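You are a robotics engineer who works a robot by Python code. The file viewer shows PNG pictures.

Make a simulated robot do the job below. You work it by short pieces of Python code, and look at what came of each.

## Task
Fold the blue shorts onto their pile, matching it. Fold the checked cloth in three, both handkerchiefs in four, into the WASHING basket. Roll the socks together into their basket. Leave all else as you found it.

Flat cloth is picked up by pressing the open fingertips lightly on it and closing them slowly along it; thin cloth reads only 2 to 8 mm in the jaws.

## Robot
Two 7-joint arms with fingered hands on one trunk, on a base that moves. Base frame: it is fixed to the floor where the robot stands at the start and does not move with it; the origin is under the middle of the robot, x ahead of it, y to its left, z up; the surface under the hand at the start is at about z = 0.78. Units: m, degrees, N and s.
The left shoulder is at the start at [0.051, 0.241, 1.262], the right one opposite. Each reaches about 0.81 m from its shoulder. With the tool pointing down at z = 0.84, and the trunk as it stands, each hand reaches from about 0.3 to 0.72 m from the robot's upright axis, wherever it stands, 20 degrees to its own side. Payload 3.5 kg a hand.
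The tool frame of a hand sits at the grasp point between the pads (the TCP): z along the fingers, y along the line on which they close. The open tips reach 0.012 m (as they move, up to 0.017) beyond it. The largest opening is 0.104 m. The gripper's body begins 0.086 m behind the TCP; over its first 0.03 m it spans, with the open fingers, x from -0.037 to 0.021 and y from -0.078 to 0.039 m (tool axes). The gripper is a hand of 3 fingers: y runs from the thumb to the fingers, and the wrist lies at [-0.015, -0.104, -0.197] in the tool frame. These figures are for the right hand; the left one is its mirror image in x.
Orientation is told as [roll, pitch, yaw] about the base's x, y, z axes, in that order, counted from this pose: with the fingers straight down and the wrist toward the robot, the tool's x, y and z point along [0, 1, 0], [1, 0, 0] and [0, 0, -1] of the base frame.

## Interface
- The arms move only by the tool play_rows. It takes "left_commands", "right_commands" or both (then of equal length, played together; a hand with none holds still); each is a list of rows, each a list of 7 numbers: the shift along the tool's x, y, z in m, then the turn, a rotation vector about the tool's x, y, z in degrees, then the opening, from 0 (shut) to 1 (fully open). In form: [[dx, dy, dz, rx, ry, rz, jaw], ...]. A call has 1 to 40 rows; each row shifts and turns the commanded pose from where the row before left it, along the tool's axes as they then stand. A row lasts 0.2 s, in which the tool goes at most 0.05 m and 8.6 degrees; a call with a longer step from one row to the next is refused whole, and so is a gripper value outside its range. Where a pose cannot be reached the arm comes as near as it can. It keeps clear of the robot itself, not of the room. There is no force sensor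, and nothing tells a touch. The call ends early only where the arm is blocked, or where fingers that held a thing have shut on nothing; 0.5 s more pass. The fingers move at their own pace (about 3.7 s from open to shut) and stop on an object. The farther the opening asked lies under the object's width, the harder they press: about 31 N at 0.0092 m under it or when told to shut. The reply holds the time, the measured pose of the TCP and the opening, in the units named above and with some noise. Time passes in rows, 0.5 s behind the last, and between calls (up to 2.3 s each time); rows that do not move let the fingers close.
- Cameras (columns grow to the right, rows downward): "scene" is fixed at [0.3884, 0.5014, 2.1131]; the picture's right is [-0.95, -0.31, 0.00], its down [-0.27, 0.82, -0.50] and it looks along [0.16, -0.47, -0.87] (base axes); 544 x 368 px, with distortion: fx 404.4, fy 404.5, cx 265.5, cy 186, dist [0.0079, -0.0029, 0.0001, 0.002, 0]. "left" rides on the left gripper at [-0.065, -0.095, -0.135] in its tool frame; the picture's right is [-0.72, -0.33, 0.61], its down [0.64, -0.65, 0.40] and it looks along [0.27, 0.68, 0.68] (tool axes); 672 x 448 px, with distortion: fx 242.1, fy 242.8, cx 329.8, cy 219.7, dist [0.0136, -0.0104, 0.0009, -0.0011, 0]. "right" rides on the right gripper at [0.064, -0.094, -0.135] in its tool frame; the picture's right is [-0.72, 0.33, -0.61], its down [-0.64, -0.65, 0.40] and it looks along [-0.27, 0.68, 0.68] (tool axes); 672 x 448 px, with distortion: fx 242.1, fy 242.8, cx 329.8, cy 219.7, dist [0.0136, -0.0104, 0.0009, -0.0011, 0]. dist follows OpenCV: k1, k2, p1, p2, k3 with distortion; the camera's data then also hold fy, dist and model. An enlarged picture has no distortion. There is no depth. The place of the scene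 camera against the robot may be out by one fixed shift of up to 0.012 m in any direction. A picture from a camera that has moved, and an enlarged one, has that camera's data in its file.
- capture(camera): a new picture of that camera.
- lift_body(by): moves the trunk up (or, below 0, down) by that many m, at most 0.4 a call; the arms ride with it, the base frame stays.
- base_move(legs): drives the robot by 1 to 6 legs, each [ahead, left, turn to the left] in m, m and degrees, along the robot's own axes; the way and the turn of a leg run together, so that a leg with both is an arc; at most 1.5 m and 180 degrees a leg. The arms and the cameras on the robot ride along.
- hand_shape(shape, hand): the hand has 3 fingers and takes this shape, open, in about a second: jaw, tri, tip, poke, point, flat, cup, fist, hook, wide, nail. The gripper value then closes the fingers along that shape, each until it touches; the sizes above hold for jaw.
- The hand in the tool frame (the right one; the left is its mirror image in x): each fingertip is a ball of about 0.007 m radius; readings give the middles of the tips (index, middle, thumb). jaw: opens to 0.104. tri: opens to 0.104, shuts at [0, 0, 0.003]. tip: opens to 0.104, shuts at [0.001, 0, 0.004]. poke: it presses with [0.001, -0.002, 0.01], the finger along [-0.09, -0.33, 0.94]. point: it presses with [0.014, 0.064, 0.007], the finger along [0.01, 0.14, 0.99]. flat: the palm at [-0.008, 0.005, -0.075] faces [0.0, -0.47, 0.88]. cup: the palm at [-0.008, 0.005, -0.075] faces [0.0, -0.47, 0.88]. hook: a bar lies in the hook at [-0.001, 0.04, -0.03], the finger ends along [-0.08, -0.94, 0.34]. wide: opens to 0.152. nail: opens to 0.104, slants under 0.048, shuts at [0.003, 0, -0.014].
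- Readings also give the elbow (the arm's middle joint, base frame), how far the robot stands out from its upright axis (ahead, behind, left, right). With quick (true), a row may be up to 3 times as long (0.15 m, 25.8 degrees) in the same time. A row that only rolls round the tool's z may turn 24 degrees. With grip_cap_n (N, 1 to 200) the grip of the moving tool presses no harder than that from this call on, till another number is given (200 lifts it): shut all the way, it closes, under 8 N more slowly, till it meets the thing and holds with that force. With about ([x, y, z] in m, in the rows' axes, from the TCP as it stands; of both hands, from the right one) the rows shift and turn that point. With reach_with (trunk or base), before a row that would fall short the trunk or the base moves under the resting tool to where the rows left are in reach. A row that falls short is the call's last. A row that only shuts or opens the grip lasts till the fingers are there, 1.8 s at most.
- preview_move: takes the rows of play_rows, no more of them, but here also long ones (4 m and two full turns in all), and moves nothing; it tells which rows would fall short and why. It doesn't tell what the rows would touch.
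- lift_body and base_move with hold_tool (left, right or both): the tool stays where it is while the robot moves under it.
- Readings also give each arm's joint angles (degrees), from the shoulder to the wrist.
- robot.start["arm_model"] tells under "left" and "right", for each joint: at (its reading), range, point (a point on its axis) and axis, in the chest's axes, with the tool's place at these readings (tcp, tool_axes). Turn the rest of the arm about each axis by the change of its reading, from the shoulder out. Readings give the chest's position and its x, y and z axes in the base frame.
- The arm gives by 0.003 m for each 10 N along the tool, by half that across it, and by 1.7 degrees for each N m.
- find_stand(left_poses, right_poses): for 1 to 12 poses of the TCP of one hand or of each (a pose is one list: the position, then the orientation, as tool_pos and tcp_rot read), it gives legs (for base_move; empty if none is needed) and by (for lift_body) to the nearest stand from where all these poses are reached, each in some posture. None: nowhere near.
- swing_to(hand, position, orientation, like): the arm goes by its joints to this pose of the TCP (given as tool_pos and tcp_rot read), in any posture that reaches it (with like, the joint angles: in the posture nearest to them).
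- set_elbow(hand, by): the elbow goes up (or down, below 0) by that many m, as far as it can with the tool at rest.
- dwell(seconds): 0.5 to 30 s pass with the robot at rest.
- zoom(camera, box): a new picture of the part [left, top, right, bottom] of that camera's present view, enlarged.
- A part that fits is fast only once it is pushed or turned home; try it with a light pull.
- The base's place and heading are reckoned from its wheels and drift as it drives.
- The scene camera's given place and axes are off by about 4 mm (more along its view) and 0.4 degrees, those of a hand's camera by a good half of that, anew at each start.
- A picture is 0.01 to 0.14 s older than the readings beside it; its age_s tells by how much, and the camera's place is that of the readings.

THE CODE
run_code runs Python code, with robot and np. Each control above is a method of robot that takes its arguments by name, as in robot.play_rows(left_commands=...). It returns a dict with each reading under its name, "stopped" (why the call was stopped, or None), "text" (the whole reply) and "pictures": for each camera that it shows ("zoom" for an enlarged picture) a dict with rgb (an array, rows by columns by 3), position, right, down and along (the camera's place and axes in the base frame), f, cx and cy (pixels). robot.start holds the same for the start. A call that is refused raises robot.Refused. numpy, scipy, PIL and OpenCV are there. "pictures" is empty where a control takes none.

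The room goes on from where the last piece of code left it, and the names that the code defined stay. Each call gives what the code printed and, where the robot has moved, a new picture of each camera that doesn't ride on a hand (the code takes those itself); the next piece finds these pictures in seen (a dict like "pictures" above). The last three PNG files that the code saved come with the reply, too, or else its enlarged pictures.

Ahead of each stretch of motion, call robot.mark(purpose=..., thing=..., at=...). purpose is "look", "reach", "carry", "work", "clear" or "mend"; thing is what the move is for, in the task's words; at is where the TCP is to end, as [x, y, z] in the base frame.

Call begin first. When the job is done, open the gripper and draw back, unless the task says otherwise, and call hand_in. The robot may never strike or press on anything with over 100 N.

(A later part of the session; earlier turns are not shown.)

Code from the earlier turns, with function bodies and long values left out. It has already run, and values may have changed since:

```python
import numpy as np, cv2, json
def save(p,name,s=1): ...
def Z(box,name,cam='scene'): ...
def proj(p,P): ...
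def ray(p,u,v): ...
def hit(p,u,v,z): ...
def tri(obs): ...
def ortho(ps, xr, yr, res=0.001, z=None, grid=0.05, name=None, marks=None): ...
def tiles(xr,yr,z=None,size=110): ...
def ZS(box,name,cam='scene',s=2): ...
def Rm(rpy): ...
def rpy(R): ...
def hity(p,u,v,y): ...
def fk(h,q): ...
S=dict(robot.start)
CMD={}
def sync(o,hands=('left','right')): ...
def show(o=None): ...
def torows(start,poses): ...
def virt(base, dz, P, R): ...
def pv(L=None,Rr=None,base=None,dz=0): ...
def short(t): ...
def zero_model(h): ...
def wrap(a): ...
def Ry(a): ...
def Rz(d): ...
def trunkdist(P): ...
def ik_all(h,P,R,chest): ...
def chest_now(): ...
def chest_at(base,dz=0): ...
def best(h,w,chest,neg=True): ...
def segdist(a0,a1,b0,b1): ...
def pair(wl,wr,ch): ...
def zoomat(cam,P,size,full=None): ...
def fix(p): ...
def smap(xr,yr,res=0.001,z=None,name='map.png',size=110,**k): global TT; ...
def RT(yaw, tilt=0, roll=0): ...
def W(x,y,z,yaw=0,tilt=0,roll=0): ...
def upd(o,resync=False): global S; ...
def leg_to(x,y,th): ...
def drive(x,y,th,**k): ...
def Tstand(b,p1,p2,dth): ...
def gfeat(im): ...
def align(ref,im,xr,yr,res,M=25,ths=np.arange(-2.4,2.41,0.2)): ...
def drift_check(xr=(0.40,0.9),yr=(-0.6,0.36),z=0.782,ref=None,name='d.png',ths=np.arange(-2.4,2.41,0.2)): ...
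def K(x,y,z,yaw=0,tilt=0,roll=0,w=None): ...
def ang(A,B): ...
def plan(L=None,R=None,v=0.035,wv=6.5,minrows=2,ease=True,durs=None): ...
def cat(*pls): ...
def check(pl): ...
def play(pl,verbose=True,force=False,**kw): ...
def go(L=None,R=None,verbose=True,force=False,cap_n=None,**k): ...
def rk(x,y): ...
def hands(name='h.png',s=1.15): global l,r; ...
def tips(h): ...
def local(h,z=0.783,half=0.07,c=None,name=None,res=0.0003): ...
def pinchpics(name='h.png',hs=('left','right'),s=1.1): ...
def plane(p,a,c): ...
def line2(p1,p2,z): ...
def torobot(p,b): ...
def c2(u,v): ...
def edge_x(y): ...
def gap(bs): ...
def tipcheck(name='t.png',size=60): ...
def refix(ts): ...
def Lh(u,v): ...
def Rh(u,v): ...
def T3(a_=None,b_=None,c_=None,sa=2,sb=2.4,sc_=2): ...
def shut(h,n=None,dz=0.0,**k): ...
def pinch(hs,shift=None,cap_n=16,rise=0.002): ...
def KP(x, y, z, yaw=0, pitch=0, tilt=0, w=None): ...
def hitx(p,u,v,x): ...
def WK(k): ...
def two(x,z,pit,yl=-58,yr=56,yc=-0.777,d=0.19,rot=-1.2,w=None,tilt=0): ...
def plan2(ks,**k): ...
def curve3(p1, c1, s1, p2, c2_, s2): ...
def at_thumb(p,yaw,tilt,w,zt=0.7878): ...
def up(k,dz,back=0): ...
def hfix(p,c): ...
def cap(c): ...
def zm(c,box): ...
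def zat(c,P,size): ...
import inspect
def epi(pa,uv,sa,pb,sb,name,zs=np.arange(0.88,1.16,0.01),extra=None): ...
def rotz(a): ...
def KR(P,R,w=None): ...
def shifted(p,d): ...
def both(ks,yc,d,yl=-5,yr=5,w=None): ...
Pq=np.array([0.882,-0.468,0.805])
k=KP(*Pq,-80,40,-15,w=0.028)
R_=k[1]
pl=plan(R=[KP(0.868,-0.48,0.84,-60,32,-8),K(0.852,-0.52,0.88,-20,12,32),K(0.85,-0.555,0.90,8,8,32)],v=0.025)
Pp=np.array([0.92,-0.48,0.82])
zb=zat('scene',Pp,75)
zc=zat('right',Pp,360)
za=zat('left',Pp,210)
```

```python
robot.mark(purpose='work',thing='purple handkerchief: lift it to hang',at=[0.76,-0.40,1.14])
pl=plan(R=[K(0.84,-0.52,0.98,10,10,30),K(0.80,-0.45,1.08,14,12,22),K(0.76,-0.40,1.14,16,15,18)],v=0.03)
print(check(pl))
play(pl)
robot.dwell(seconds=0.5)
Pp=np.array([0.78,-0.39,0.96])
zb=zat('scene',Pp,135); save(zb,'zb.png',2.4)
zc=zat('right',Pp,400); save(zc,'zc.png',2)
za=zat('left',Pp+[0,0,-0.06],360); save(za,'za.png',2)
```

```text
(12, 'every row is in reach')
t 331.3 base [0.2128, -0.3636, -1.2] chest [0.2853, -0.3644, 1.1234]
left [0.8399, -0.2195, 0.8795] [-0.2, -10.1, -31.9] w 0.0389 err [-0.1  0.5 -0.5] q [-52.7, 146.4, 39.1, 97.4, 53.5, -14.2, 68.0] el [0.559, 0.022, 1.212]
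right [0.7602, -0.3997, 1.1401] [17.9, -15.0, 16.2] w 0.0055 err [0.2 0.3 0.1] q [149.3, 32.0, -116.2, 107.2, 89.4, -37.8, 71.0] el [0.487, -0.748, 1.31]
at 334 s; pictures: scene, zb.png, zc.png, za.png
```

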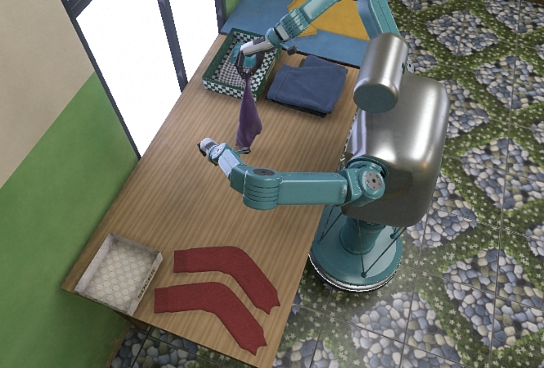

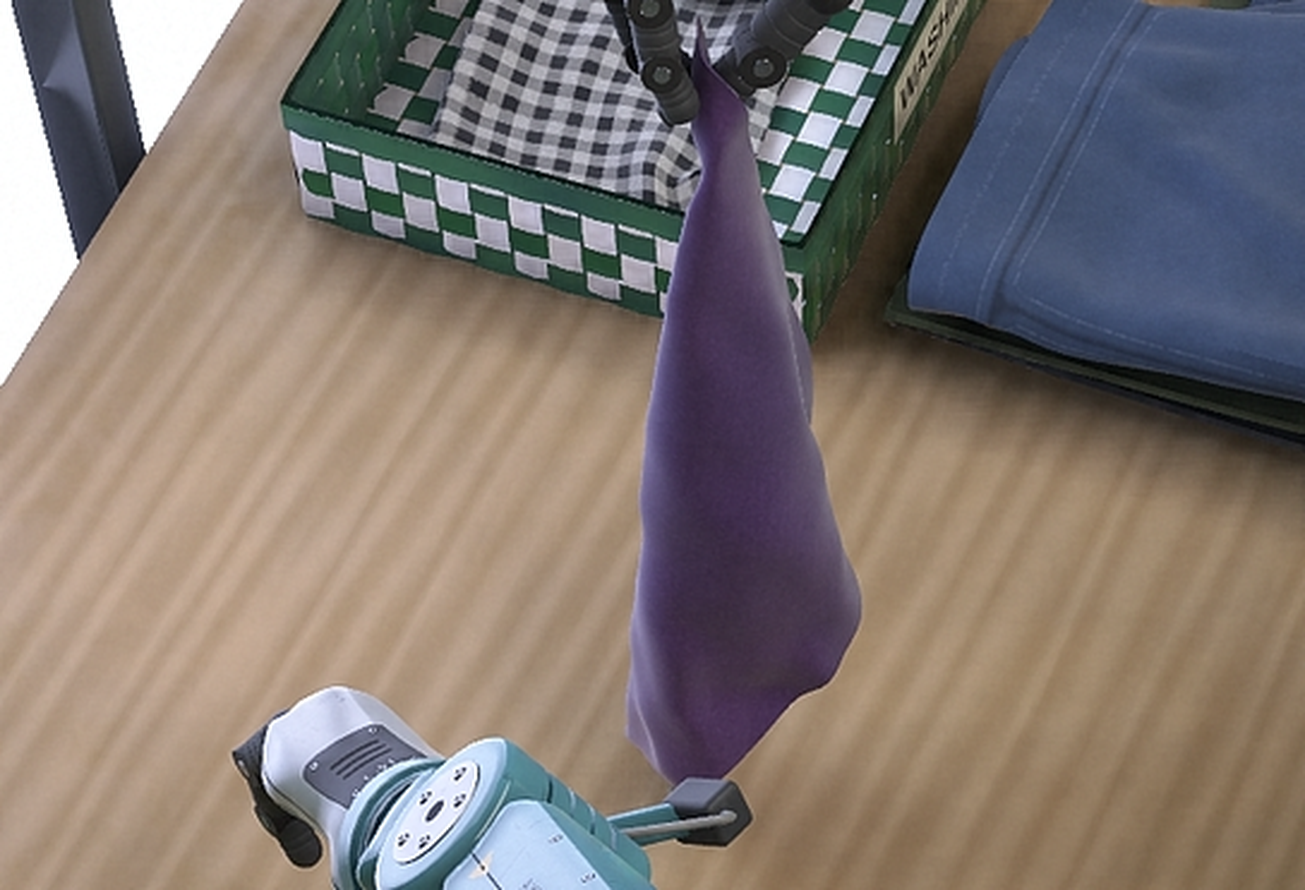

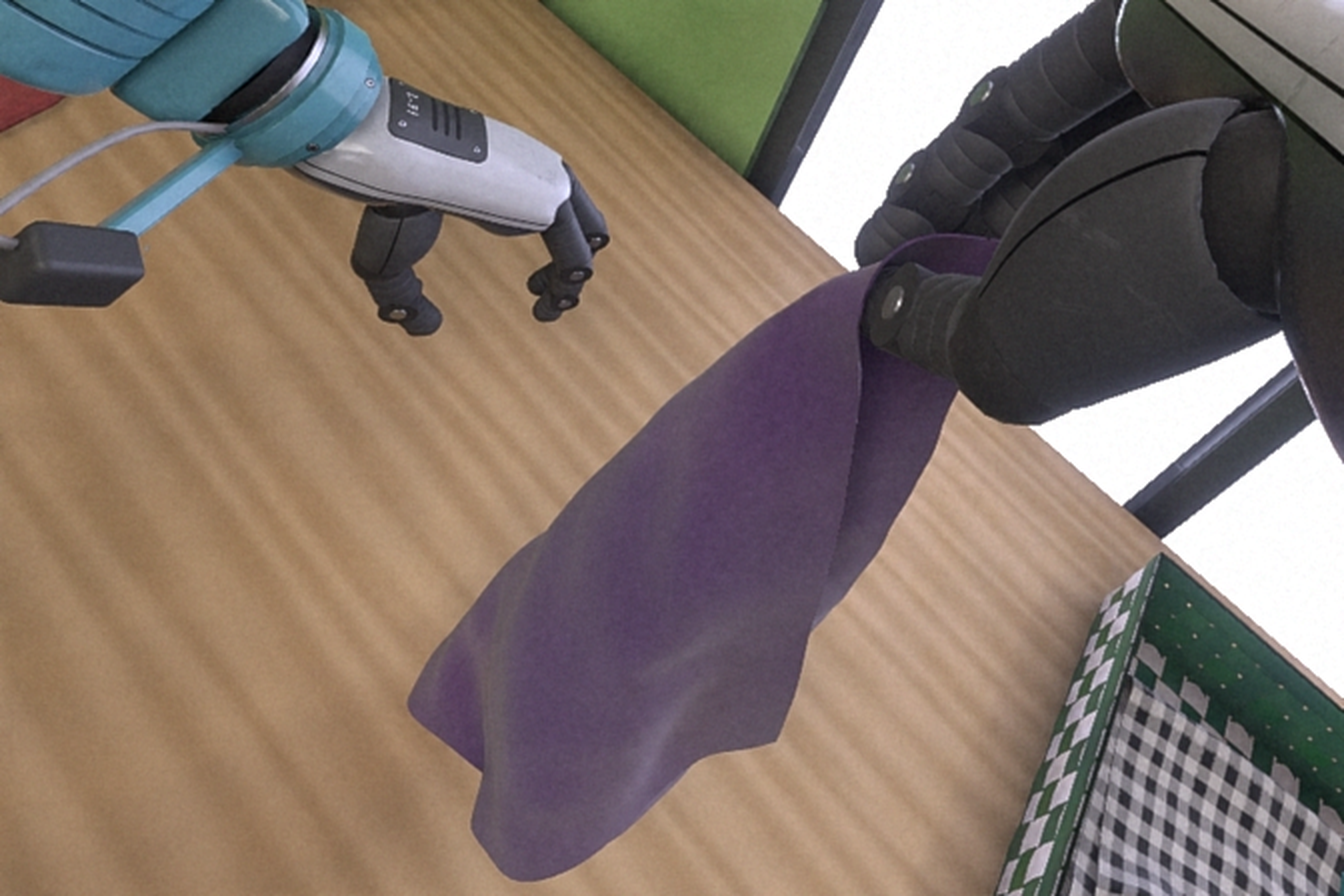

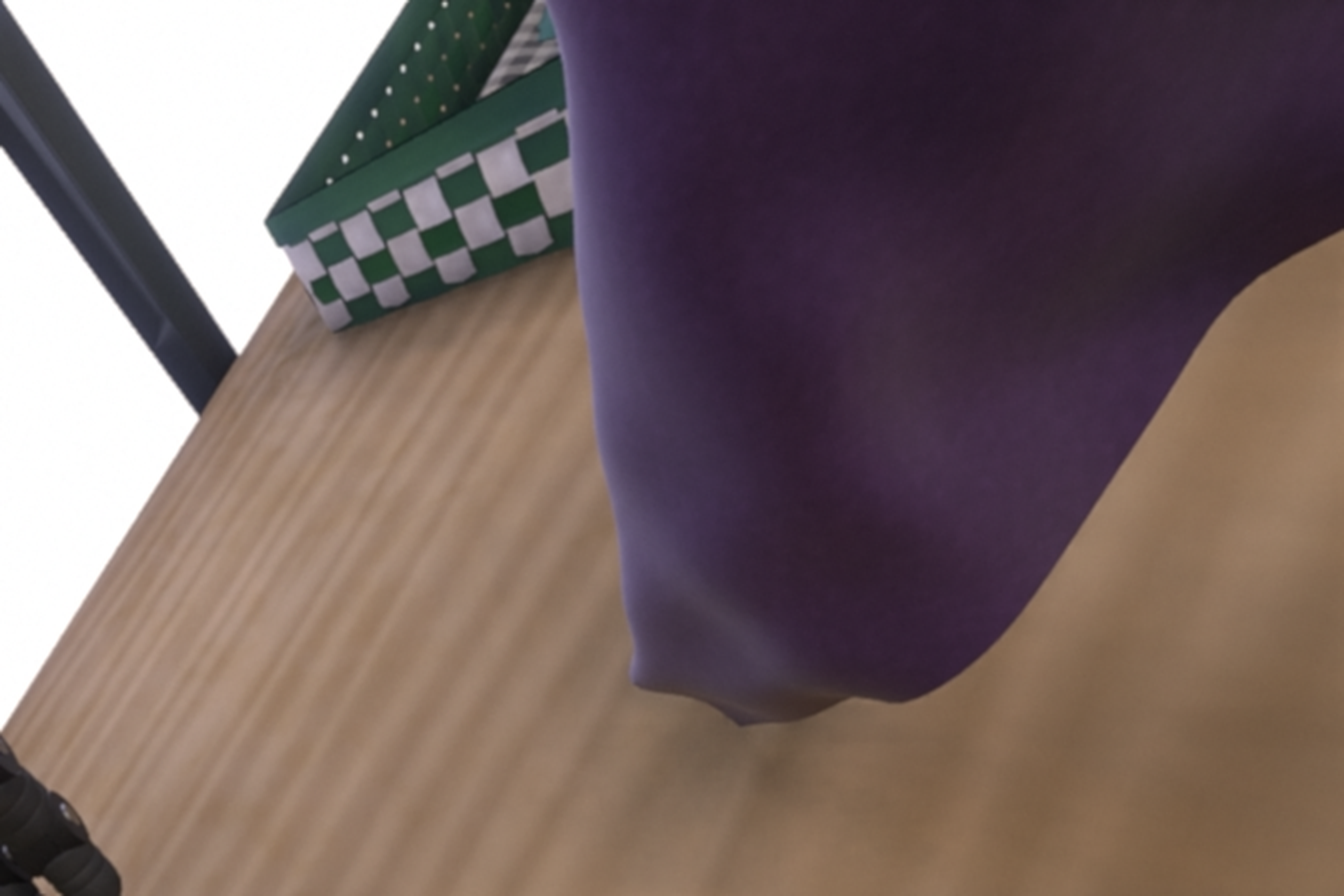

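```python
P1h,res=T3(None,(812,425),(778,741)); print(P1h,res)
PR0=np.array(CMD['right'][0])
print(np.linalg.norm(P1h-PR0))
e1=curve3(zb,[(812,425),(825,480),(850,560),(862,605),(850,650),(828,688)],2.4,zc,[(778,741),(730,750),(695,762),(650,810),(590,860),(530,882),(490,865),(472,830)],2); print(e1)
for z in (0.90,0.91,0.92): print(hit(zc,700/2,760/2,z))
ch=chest_now()
rel=P1h-PR0
for PR in [(0.64,-0.32,1.15),(0.68,-0.32,1.15),(0.64,-0.40,1.15)]:
  for ry in (105,120,130):
    PL=np.array(PR)+rotz(ry-16)@rel
    mr=[int(best('right',WK(K(*PR,ry,t,ro)),ch)[0]) for t,ro in ((15,18),(25,8),(30,0))]
    ml=[int(best('left',WK(K(*PL,-170+ry-16,t,ro)),ch)[0]) for t,ro in ((0,-45),(0,-60))]
    print(PR,ry,mr,ml)
```

```text
[ 0.7544 -0.4495  0.9334] [14.9 14.9]
0.21252098719891183
[[ 0.735  -0.4318  0.946   0.0482]
 [ 0.7294 -0.4298  0.9176  0.133 ]
 [ 0.7163 -0.4204  0.8844  0.0234]
 [ 0.7051 -0.4016  0.8832  0.2619]
 [ 0.7106 -0.4006  0.8534  0.7889]
 [ 0.7164 -0.3919  0.8361  0.0028]]
[ 0.762  -0.4368  0.9   ]
[ 0.7583 -0.4362  0.91  ]
[ 0.7546 -0.4356  0.92  ]
(0.64, -0.32, 1.15) 105 [27, 36, 42] [30, 20]
(0.64, -0.32, 1.15) 120 [15, 25, 31] [40, 32]
(0.64, -0.32, 1.15) 130 [4, 16, 23] [47, 39]
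(0.68, -0.32, 1.15) 105 [22, 33, 39] [24, -20]
(0.68, -0.32, 1.15) 120 [-16, 19, 27] [36, 27]
(0.68, -0.32, 1.15) 130 [-27, 4, 16] [43, 36]
(0.64, -0.4, 1.15) 105 [23, 31, 37] [32, 22]
(0.64, -0.4, 1.15) 120 [13, 20, 26] [45, 37]
(0.64, -0.4, 1.15) 130 [5, 13, 19] [52, 46]
at 334 s; pictures: none, as the robot has not moved
```

```python
PR=np.array([0.66,-0.33,1.15])
Rl=RT(-55,0,-55); PLe=np.array([0.717,-0.318,0.925]); pre=PLe-0.10*Rl[:,2]+[0,0.01,0]
pl=plan(R=[K(0.71,-0.37,1.15,60,20,14),K(*PR,108,22,10)],L=[K(0.82,-0.225,0.93,-42,5,-28),KR(pre,Rl,0.03)])
print(pre,check(pl))
```

```text
[ 0.7841 -0.261   0.9824] (16, 'left hand would fall short: row 11, 12, 13, 14, 15 (row 11: joint 1, 5 at its end (1 is at the shoulder); short by 0.004 m and 2.0 degrees; another posture of the arm reaches the last pose; with reach_with the robot looks for a place from which the rows are in reach)')
at 336 s; pictures: scene
```

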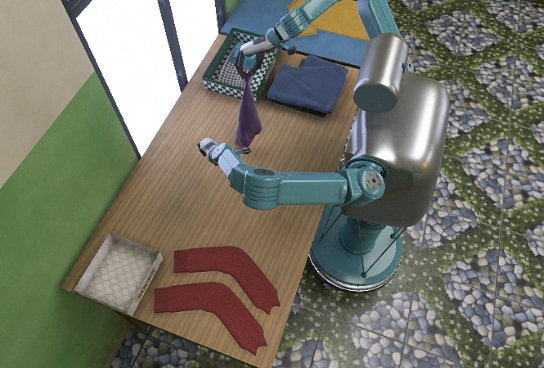

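```python
import types
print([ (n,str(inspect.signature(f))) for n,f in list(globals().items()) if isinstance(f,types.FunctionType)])
print(best('left',WK(KR(pre,Rl)),chest_now()))
```

```text
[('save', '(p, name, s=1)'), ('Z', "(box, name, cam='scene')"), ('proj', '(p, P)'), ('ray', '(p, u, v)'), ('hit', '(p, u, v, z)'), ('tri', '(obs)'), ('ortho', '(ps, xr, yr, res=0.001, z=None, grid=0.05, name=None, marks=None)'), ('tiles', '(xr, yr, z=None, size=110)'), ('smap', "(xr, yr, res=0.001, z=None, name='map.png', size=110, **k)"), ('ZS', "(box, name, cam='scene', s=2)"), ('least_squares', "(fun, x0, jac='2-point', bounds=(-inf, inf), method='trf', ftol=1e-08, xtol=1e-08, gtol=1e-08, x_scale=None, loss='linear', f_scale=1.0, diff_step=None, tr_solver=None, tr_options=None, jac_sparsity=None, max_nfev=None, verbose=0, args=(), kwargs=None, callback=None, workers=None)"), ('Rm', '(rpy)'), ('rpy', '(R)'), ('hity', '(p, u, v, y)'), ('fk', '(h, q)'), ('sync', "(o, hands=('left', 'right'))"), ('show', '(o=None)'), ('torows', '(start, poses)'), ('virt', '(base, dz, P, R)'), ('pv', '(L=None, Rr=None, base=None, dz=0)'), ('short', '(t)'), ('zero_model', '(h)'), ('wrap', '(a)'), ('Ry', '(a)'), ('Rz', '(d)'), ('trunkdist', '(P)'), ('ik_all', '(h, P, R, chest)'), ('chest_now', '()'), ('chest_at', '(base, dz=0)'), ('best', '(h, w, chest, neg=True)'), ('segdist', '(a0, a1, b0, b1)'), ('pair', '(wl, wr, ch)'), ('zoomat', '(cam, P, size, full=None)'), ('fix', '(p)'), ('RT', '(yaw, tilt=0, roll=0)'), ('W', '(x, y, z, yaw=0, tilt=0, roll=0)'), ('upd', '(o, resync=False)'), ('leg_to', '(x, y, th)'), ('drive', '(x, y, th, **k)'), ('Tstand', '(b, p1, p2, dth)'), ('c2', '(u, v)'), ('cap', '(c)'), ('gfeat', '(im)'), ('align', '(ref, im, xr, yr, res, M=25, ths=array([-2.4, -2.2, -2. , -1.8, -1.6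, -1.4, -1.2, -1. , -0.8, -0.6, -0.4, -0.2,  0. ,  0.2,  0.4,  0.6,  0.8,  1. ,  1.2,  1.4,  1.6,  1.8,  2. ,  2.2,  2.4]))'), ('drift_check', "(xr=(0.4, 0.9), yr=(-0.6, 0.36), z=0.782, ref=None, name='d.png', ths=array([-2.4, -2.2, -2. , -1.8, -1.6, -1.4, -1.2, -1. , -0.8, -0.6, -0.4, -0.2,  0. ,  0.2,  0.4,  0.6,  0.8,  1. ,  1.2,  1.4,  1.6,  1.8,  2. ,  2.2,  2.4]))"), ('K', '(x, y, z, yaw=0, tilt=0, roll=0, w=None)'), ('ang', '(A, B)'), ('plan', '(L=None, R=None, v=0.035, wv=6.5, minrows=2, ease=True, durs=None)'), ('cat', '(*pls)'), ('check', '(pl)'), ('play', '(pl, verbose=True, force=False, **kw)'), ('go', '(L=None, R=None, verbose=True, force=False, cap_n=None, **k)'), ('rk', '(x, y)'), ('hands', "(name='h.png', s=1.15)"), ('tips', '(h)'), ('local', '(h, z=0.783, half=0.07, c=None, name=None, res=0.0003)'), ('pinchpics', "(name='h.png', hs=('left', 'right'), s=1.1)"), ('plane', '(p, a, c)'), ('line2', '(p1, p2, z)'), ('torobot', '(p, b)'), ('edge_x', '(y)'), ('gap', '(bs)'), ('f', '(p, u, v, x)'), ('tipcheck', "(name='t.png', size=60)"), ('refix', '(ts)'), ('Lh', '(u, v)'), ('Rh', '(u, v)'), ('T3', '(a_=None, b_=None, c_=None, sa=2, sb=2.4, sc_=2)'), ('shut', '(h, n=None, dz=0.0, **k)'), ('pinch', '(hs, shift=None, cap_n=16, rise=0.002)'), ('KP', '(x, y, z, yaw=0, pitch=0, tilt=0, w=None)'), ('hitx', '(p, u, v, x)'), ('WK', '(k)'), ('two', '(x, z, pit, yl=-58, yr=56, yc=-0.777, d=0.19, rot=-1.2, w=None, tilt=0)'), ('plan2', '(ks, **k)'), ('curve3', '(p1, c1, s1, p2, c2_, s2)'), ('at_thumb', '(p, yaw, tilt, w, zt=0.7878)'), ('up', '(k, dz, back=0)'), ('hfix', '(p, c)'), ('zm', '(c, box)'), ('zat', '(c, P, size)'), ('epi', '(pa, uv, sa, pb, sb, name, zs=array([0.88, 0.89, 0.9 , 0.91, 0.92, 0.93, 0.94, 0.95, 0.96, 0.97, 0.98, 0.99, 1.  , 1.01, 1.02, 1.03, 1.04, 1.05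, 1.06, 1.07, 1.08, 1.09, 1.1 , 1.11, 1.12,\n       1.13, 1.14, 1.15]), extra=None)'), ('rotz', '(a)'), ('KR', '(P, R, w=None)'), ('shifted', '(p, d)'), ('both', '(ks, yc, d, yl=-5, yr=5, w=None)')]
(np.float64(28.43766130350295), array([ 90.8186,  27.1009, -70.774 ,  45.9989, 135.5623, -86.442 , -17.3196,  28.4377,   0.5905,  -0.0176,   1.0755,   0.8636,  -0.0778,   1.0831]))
at 336 s; pictures: none, as the robot has not moved
```

```python
q0=np.array(S['left_joint angles']); o=fk('left',q0); print(type(o),len(o),[np.shape(a) for a in o])
cp=np.array(S['chest position']); ca=np.array(S['chest axes']).reshape(3,3)
print(cp,ca)
def tcpw(h,q):
    o=fk(h,q); return cp+ca.T@np.array(o[0]).ravel()[:3]
print(tcpw('left',q0))
q1=np.array([95,35,-76,52,140,-80,-14.])
for s in np.linspace(0,1,11): print(round(s,1),np.round(tcpw('left',q0+(q1-q0)*s),3))
```

```text
<class 'tuple'> 3 [(3,), (3, 3), (7, 3)]
[ 0.2853 -0.3644  1.1234] [[ 0.9789 -0.0223 -0.2031]
 [ 0.0228  0.9997  0.    ]
 [ 0.203  -0.0046  0.9792]]
[ 0.8402 -0.2196  0.88  ]
0.0 [ 0.84 -0.22  0.88]
0.1 [ 0.887 -0.03   0.956]
0.2 [0.858 0.134 1.004]
0.3 [0.793 0.244 1.   ]
0.4 [0.737 0.285 0.95 ]
0.5 [0.716 0.259 0.885]
0.6 [0.732 0.182 0.84 ]
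0.7 [0.766 0.076 0.834]
0.8 [ 0.796 -0.037  0.869]
0.9 [ 0.809 -0.141  0.933]
1.0 [ 0.8   -0.227  1.008]
at 336 s; pictures: none, as the robot has not moved
```

```python
robot.mark(purpose='work',thing='purple handkerchief: offer the next corner to the left hand',at=PR.tolist())
pl=plan(R=[K(0.71,-0.37,1.15,60,20,14),K(*PR,108,22,10)])
print(check(pl))
play(pl)
robot.mark(purpose='reach',thing='purple handkerchief: neighbouring corner',at=PLe.tolist())
try:
    o=robot.swing_to(hand='left',position=pre.tolist(),orientation=[float(a) for a in rpy(Rl)],like=[91,28,-71,47,136,-85,-17])
    print(o['text'][:300]); upd(o); sync(o,('left',)); show()
except robot.Refused as e: print('refused',e)
```

```text
(16, 'every row is in reach')
t 339.1 base [0.2128, -0.3637, -1.2] chest [0.2853, -0.3643, 1.124]
left [0.84, -0.2195, 0.8793] [-0.2, -10.1, -31.9] w 0.0389 err [ 0.   0.5 -0.7] q [-52.9, 146.4, 39.2, 97.3, 53.4, -14.3, 68.1] el [0.559, 0.022, 1.212]
right [0.6604, -0.3296, 1.1503] [10.5, -22.0, 107.9] w 0.0055 err [0.4 0.4 0.3] q [111.0, 15.6, -70.8, 70.1, 142.5, -80.5, -44.6] el [0.59, -0.667, 1.177]
t: 344.7
left_tool_pos: [0.7842, -0.2609, 0.9821]
left_tcp_rot: [-55.0, -0.1, -55.0]
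left_grip_width: 0.0389
left_shape: jaw
left_fingertips: [[-0.0063, 0.0277, 0.0044], [0.0109, 0.0269, 0.004], [0.0003, -0.0283, 0.0023]]
left_joint angles: [90.6, 27.1, -70.2, 46.0, 135.2, -86.6, -17.3]
left_elbow: 
t 344.7 base [0.2128, -0.3637, -1.2] chest [0.2855, -0.3644, 1.1232]
left [0.7842, -0.2609, 0.9821] [-55.0, -0.1, -55.0] w 0.0389 err [0. 0. 0.] q [90.6, 27.1, -70.2, 46.0, 135.2, -86.6, -17.3] el [0.59, -0.018, 1.074]
right [0.6601, -0.33, 1.1501] [10.5, -22.0, 107.8] w 0.0055 err [0.1 0.  0.1] q [111.1, 15.7, -70.8, 70.3, 142.5, -80.4, -44.3] el [0.59, -0.668, 1.177]
at 345 s; pictures: scene
```

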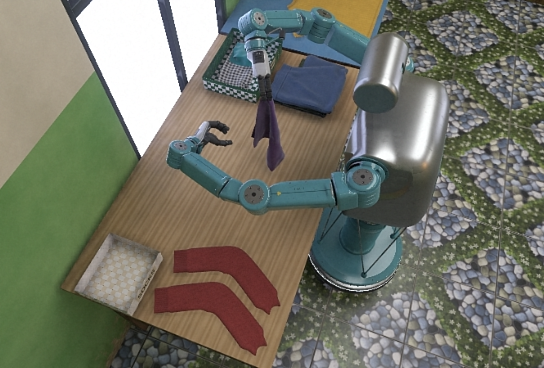

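```python
Pp=np.array([0.70,-0.33,0.95])
zb=zat('scene',Pp,90); save(zb,'zb.png',2.4)
zc=zat('right',Pp,260); save(zc,'zc.png',2)
za=zat('left',Pp,300); save(za,'za.png',2)
print(CMD['left'][2])
```

```text
0.38461538461538464
at 350 s; pictures: zb.png, zc.png, za.png
```

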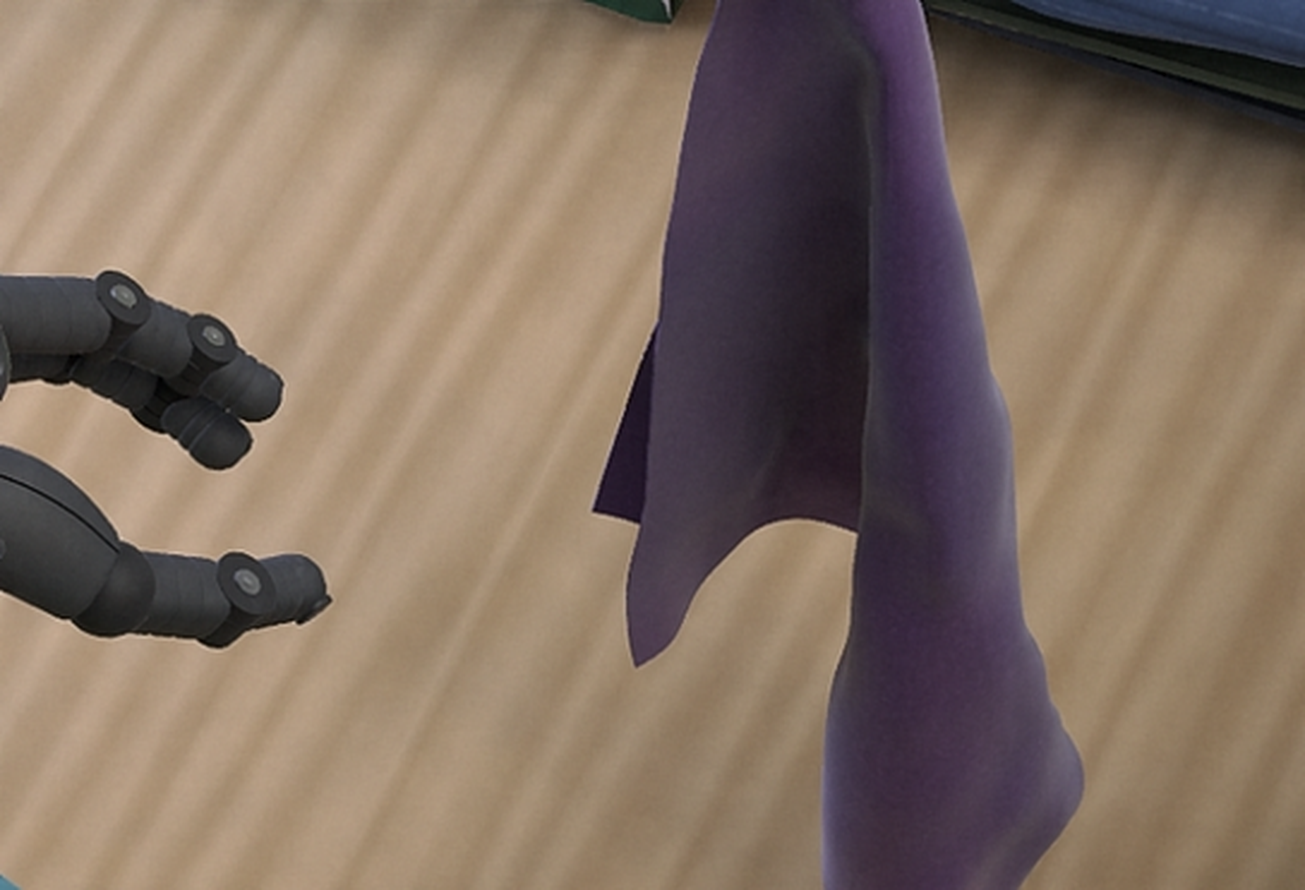

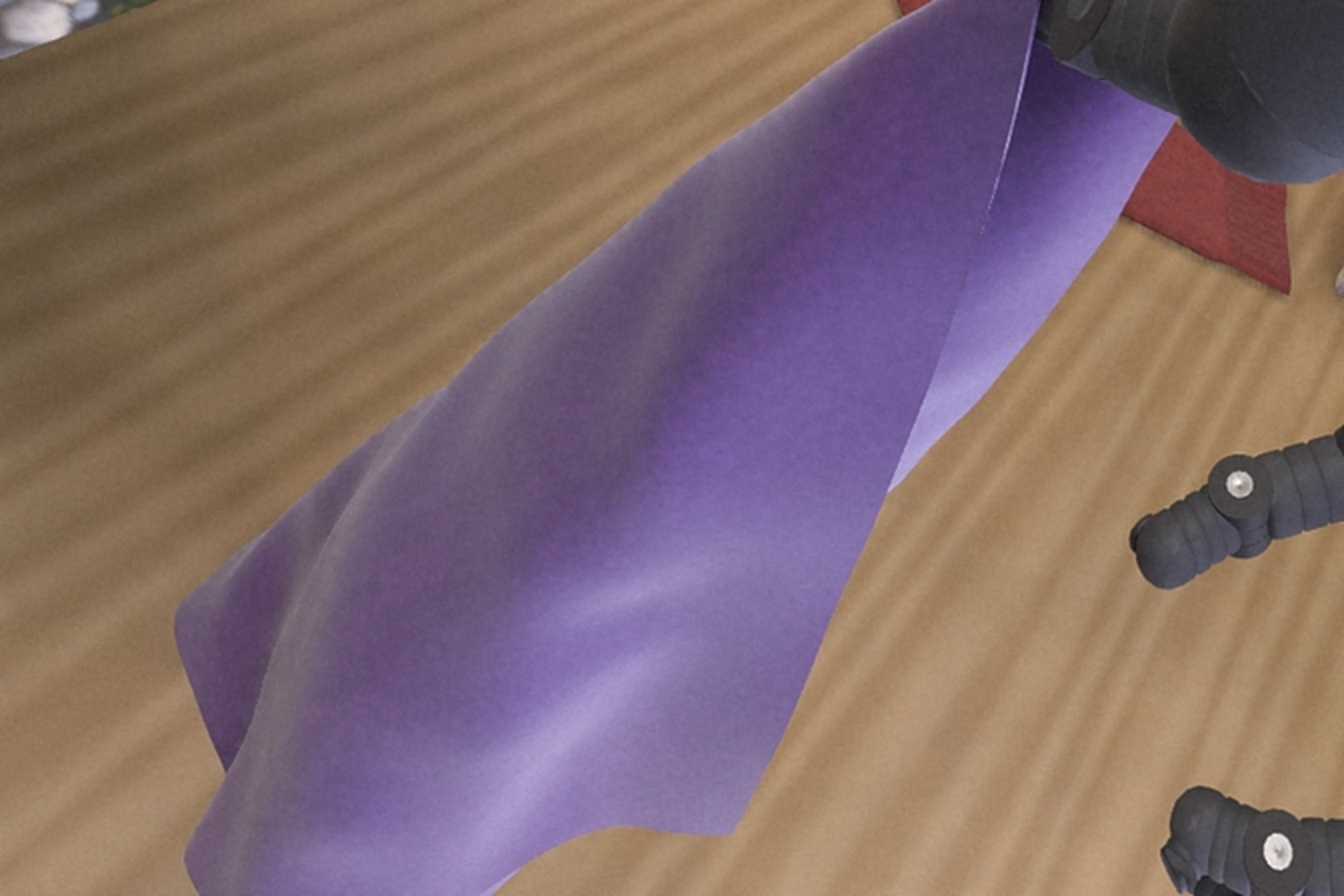

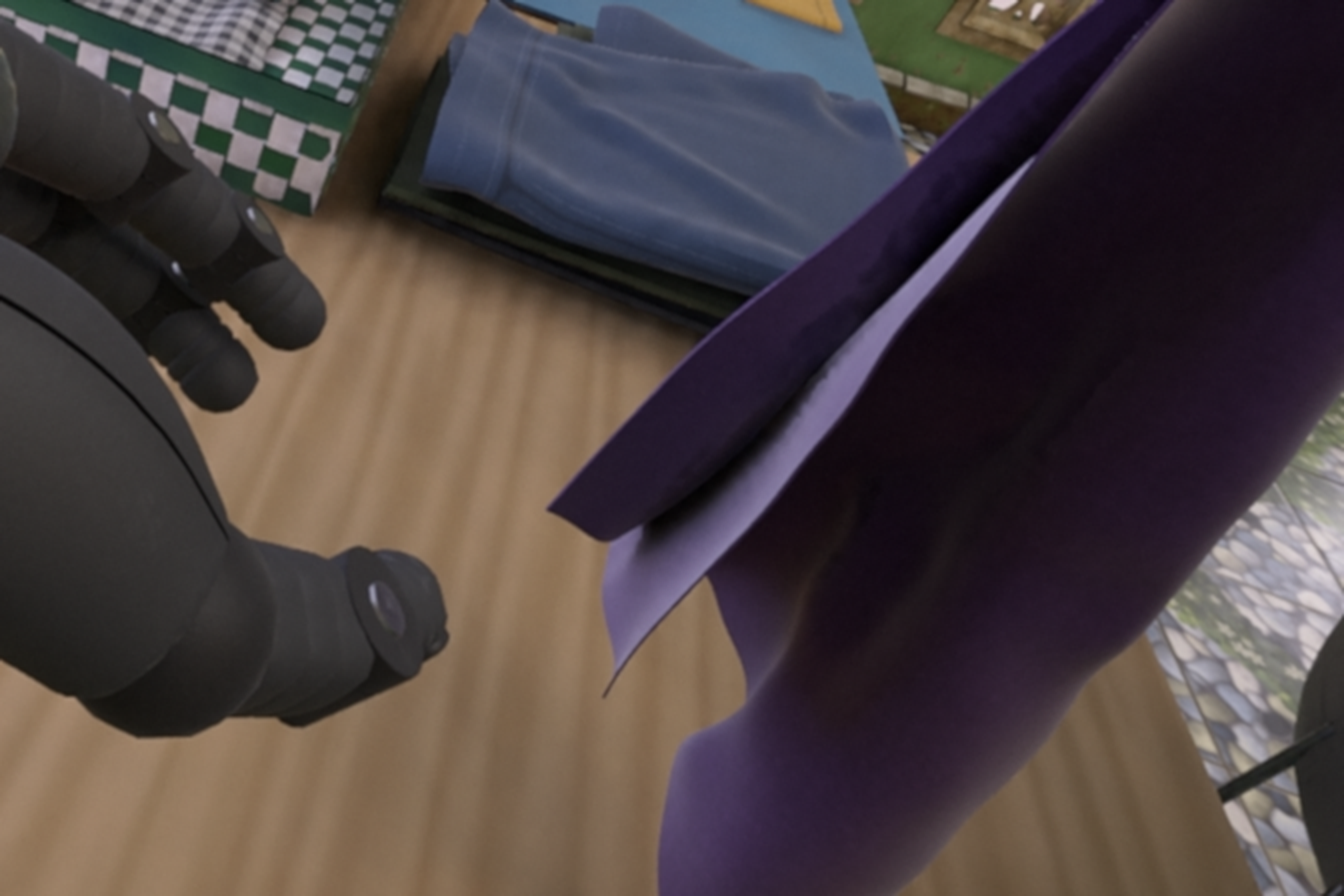

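```python
print('P1',T3((547,510),(592,512),(735,834)))
print('P3',T3((604,698),(637,667),None))
eC=curve3(za,[(547,510),(600,450),(680,365),(760,292),(880,195)],2,zc,[(735,834),(790,720),(840,600),(890,490),(940,350),(990,220)],2)
eE=curve3(zb,[(592,512),(615,517),(638,522)],2.4,zc,[(735,834),(680,832),(620,826),(570,842),(520,870),(490,895)],2)
eE2=curve3(za,[(547,510),(575,525),(605,541),(640,525),(690,495)],2,zc,[(735,834),(680,832),(620,826),(570,842),(520,870),(490,895)],2)
e3=curve3(zb,[(637,667),(627,600),(640,520),(655,380),(665,250)],2.4,za,[(604,698),(650,632),(740,540),(820,440),(900,325),(1030,160)],2)
e4=curve3(zb,[(637,667),(675,635),(700,585),(745,535),(790,517)],2.4,za,[(604,698),(614,660),(603,595),(610,545)],2)
for e in (eC,eE,eE2,e3,e4): print(e)
```

```text
P1 (array([ 0.7214, -0.3229,  0.9247]), array([0.4, 0.4, 0.2]))
P3 (array([ 0.6994, -0.2935,  0.9065]), array([0.8, 0.8]))
[[ 0.7214 -0.3226  0.9244  0.0449]
 [ 0.7173 -0.3269  0.944   0.0001]
 [ 0.7115 -0.3317  0.9705  0.0352]
 [ 0.706  -0.3334  0.9933  0.0345]
 [ 0.6981 -0.3339  1.0217  0.0526]]
[[ 0.7211 -0.3231  0.925   0.0176]
 [ 0.7159 -0.3257  0.9218  0.0419]
 [ 0.7108 -0.3282  0.9187  0.0552]]
[[ 0.7213 -0.3227  0.9242  0.0403]
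 [ 0.7119 -0.3273  0.9182  0.0105]
 [ 0.7012 -0.3324  0.9114  0.0159]
 [ 0.6907 -0.3463  0.9075  0.899 ]
 [ 0.6868 -0.35    0.9209  4.0382]]
[[ 0.699  -0.2934  0.9079  0.074 ]
 [ 0.7008 -0.2931  0.9356  0.1006]
 [ 0.6977 -0.2963  0.9658  0.1028]
 [ 0.6958 -0.3047  1.0111  0.0511]
 [ 0.6945 -0.3128  1.047   2.0465]]
[[ 0.6992 -0.2939  0.907   0.0247]
 [ 0.6949 -0.31    0.9013  0.007 ]
 [ 0.6951 -0.3295  0.8972  0.0011]
 [ 0.6906 -0.3515  0.8916  0.4278]
 [ 0.6839 -0.368   0.8775  2.6185]]
at 350 s; pictures: none, as the robot has not moved
```

```python
Rl=RT(-60,-4,-58)
Pp=np.array([0.7214,-0.3228,0.9246])+0.025*np.array([-0.78,-0.38,-0.50])+0.021*np.array([-0.21,-0.19,0.96])
tg=Pp+0.012*Rl[:,1]
print(Pp,tg,Rl[:,2],best('left',WK(KR(tg,Rl)),chest_now())[0])
robot.mark(purpose='reach',thing='purple handkerchief: neighbouring corner',at=tg.tolist())
pl=plan(L=[KR(tg-0.055*Rl[:,2]-0.002*Rl[:,1],Rl,0.03),KR(tg,Rl,0.03)],durs=[4,5])
play(pl)
za=zat('left',tg,240); save(za,'za.png',1.6)
zb=zat('scene',tg,60); save(zb,'zb.png',1.8)
zc=zat('right',tg,130); save(zc,'zc.png',1.4)
```

```text
[ 0.6975 -0.3363  0.9323] [ 0.7035 -0.3467  0.9314] [-0.7529 -0.392  -0.5286] 38.775358435271244
t 352.9 base [0.2128, -0.3636, -1.2] chest [0.2853, -0.3643, 1.1237]
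left [0.7035, -0.3467, 0.9315] [-58.0, 4.2, -60.0] w 0.0284 err [ 0.  -0.   0.1] q [82.6, 28.3, -73.7, 70.7, 132.1, -71.7, -6.0] el [0.579, -0.012, 1.036]
right [0.6601, -0.33, 1.1501] [10.5, -22.0, 107.8] w 0.0055 err [0.1 0.  0.1] q [111.0, 15.7, -70.8, 70.3, 142.5, -80.3, -44.4] el [0.59, -0.668, 1.177]
at 355 s; pictures: scene, za.png, zb.png, zc.png
```

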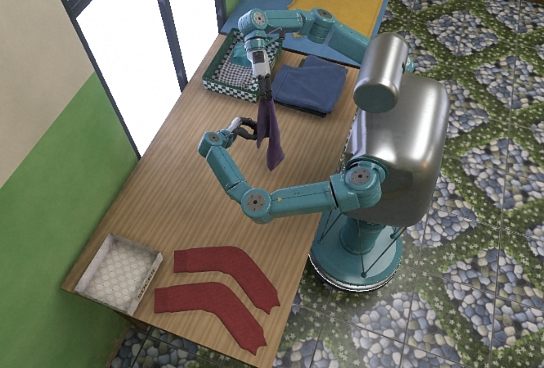

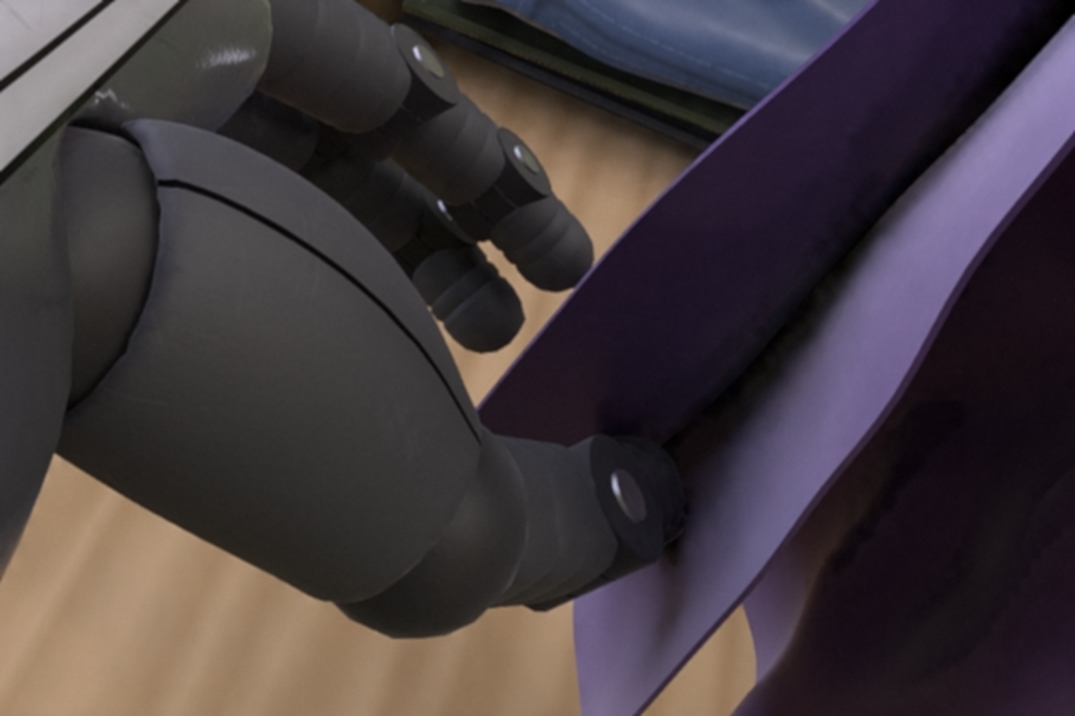

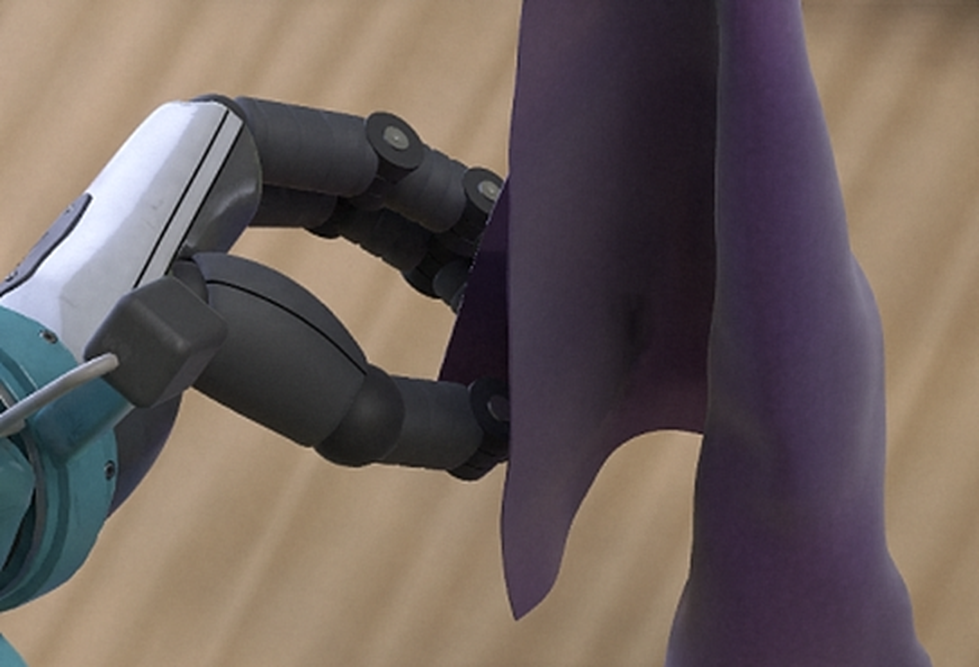

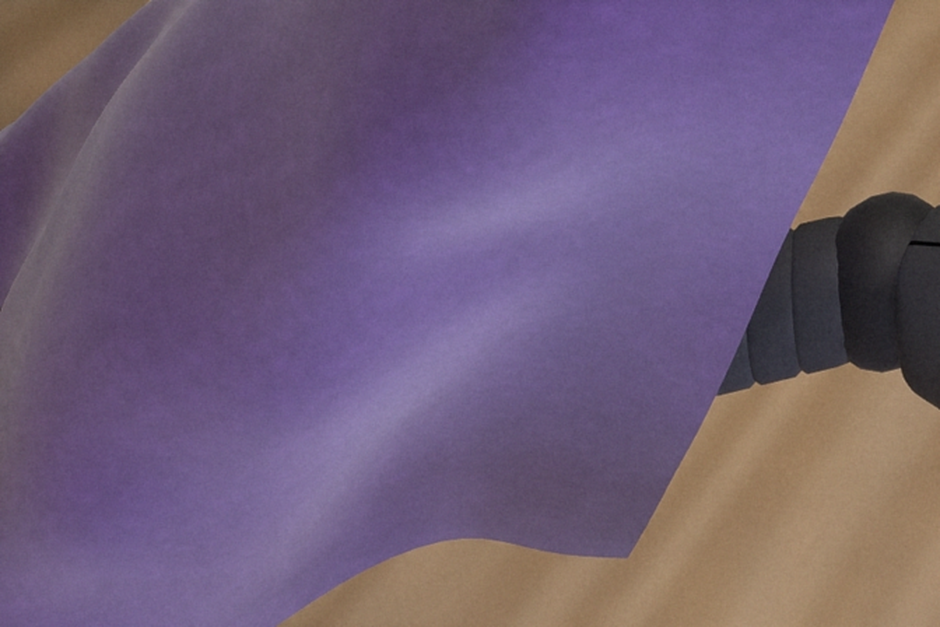

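```python
shut('left',n=5,cap_n=16)
print(tips('left'))
za=zat('left',tg,240); save(za,'za.png',1.4)
zc=zat('right',tg,130); save(zc,'zc.png',1.4)
```

```text
t 358.4 base [0.2128, -0.3637, -1.2] chest [0.2853, -0.3644, 1.1237]
left [0.7036, -0.3467, 0.9319] [-58.0, 4.2, -60.0] w 0.0043 err [ 0.1 -0.   0.5] q [82.6, 28.3, -73.7, 70.6, 132.2, -71.7, -6.0] el [0.579, -0.012, 1.036]
right [0.6601, -0.3301, 1.1501] [10.5, -22.0, 107.8] w 0.0055 err [ 0.1 -0.1  0.1] q [111.0, 15.7, -70.8, 70.3, 142.5, -80.3, -44.4] el [0.59, -0.668, 1.177]
left [[-0.0046, 0.007, 0.0027], [0.0119, 0.0056, 0.0026], [0.0, -0.005, 0.0015]]
[[ 0.7031 -0.3553  0.9339]
 [ 0.7095 -0.3488  0.9201]
 [ 0.7    -0.343   0.9315]]
at 360 s; pictures: scene, za.png, zc.png
```

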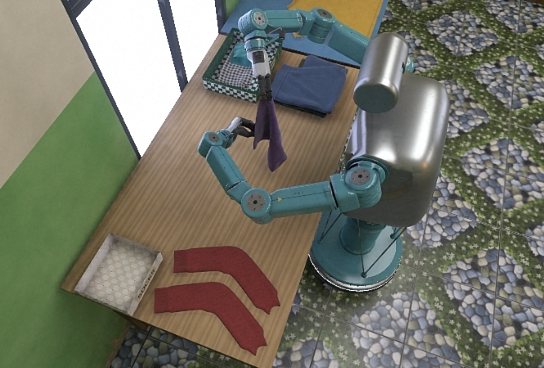

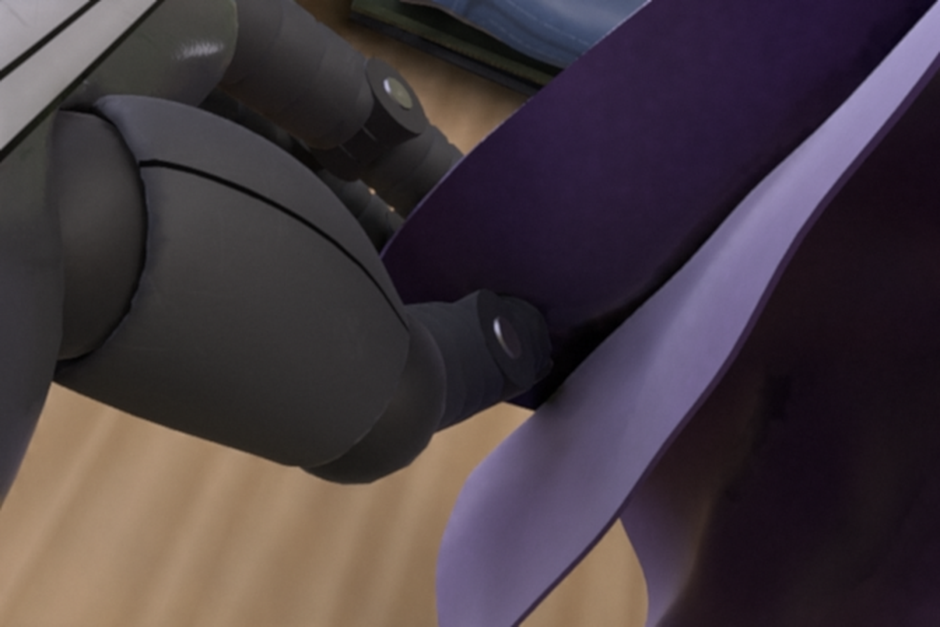

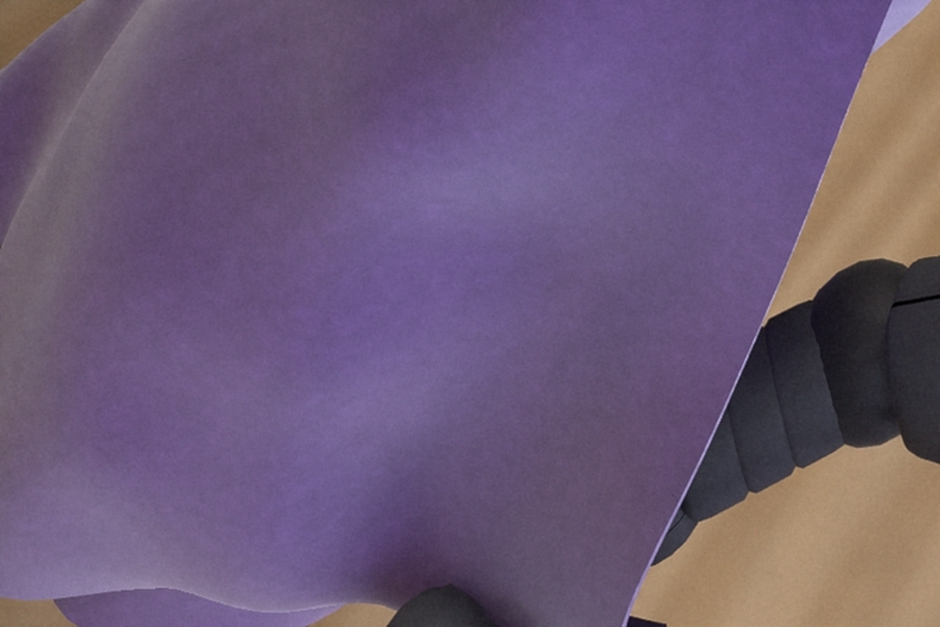

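```python
ch=chest_now()
def pairk(c,z,az,d,tl,tr,rl=0,rr=0,w=None):
    u=np.array([np.cos(np.radians(az)),np.sin(np.radians(az))]); c=np.array(c)
    return K(*(c+u*d/2),z,az-90,tl,rl,w=w),K(*(c-u*d/2),z,az+90,tr,rr,w=w)
for az,xc in ((0,0.67),(15,0.67),(15,0.70),(30,0.68),(-15,0.67)):
    n=np.array([-np.sin(np.radians(az)),np.cos(np.radians(az))])
    out=[]
    for s,z,tl,tr in ((0.0,1.08,5,5),(0.18,0.88,0,5),(-0.18,0.88,5,0),(0.02,0.81,-25,40),(0.0,0.81,40,-25)):
        L,R=pairk(np.array([xc,-0.30])+n*s,z,az,0.225,tl,tr,0,-15)
        out.append((int(best('left',WK(L),ch)[0]),int(best('right',WK(R),ch)[0])))
    print(az,xc,out)
```

```text
0 0.67 [(37, 19), (42, 9), (24, -1), (40, 23), (41, 23)]
15 0.67 [(45, 21), (48, 16), (29, 15), (46, 30), (52, 27)]
15 0.7 [(43, 27), (50, 17), (22, 22), (42, 36), (49, 31)]
30 0.68 [(51, 30), (30, 24), (33, 38), (47, 44), (51, 26)]
-15 0.67 [(29, 5), (27, 3), (21, -12), (33, 22), (1, 16)]
at 360 s; pictures: none, as the robot has not moved
```

```python
robot.mark(purpose='mend',thing='purple handkerchief: take the other neighbouring corner',at=[0.695,-0.317,0.922])
Rl2=RT(-18,0,-60)
Pp3=np.array([0.6994,-0.2935,0.9065])+0.025*np.array([-0.11,-0.96,-0.26])+np.array([0,0,0.021])
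pre=Pp3-0.011*Rl2[:,1]-0.065*Rl2[:,2]
pl=plan(L=[KR(tg,Rl,0.022),KR(tg-0.055*Rl[:,2]+[0,0.008,0],Rl,0.028),KR(pre+[0.015,0.005,0.003],RT(-32,0,-60),0.028),KR(pre,Rl2,0.028)],durs=[4,3,4,3])
print(check(pl))
play(pl)
za=zat('left',Pp3,260); save(za,'za.png',2)
zb=zat('scene',Pp3,70); save(zb,'zb.png',2.4)
```

```text
(16, 'every row is in reach')
t 364.3 base [0.2128, -0.3637, -1.2] chest [0.2854, -0.3645, 1.1234]
left [0.7034, -0.2613, 0.9536] [-59.8, 0.0, -17.9] w 0.029 err [-0.2 -0.7  0.1] q [78.1, 65.2, -77.1, 114.4, 115.6, -25.7, 28.6] el [0.458, 0.134, 1.064]
right [0.6602, -0.3301, 1.15] [10.5, -22.0, 107.8] w 0.0055 err [ 0.2 -0.1  0. ] q [111.1, 15.7, -70.8, 70.3, 142.5, -80.4, -44.4] el [0.59, -0.668, 1.177]
at 365 s; pictures: scene, za.png, zb.png
```

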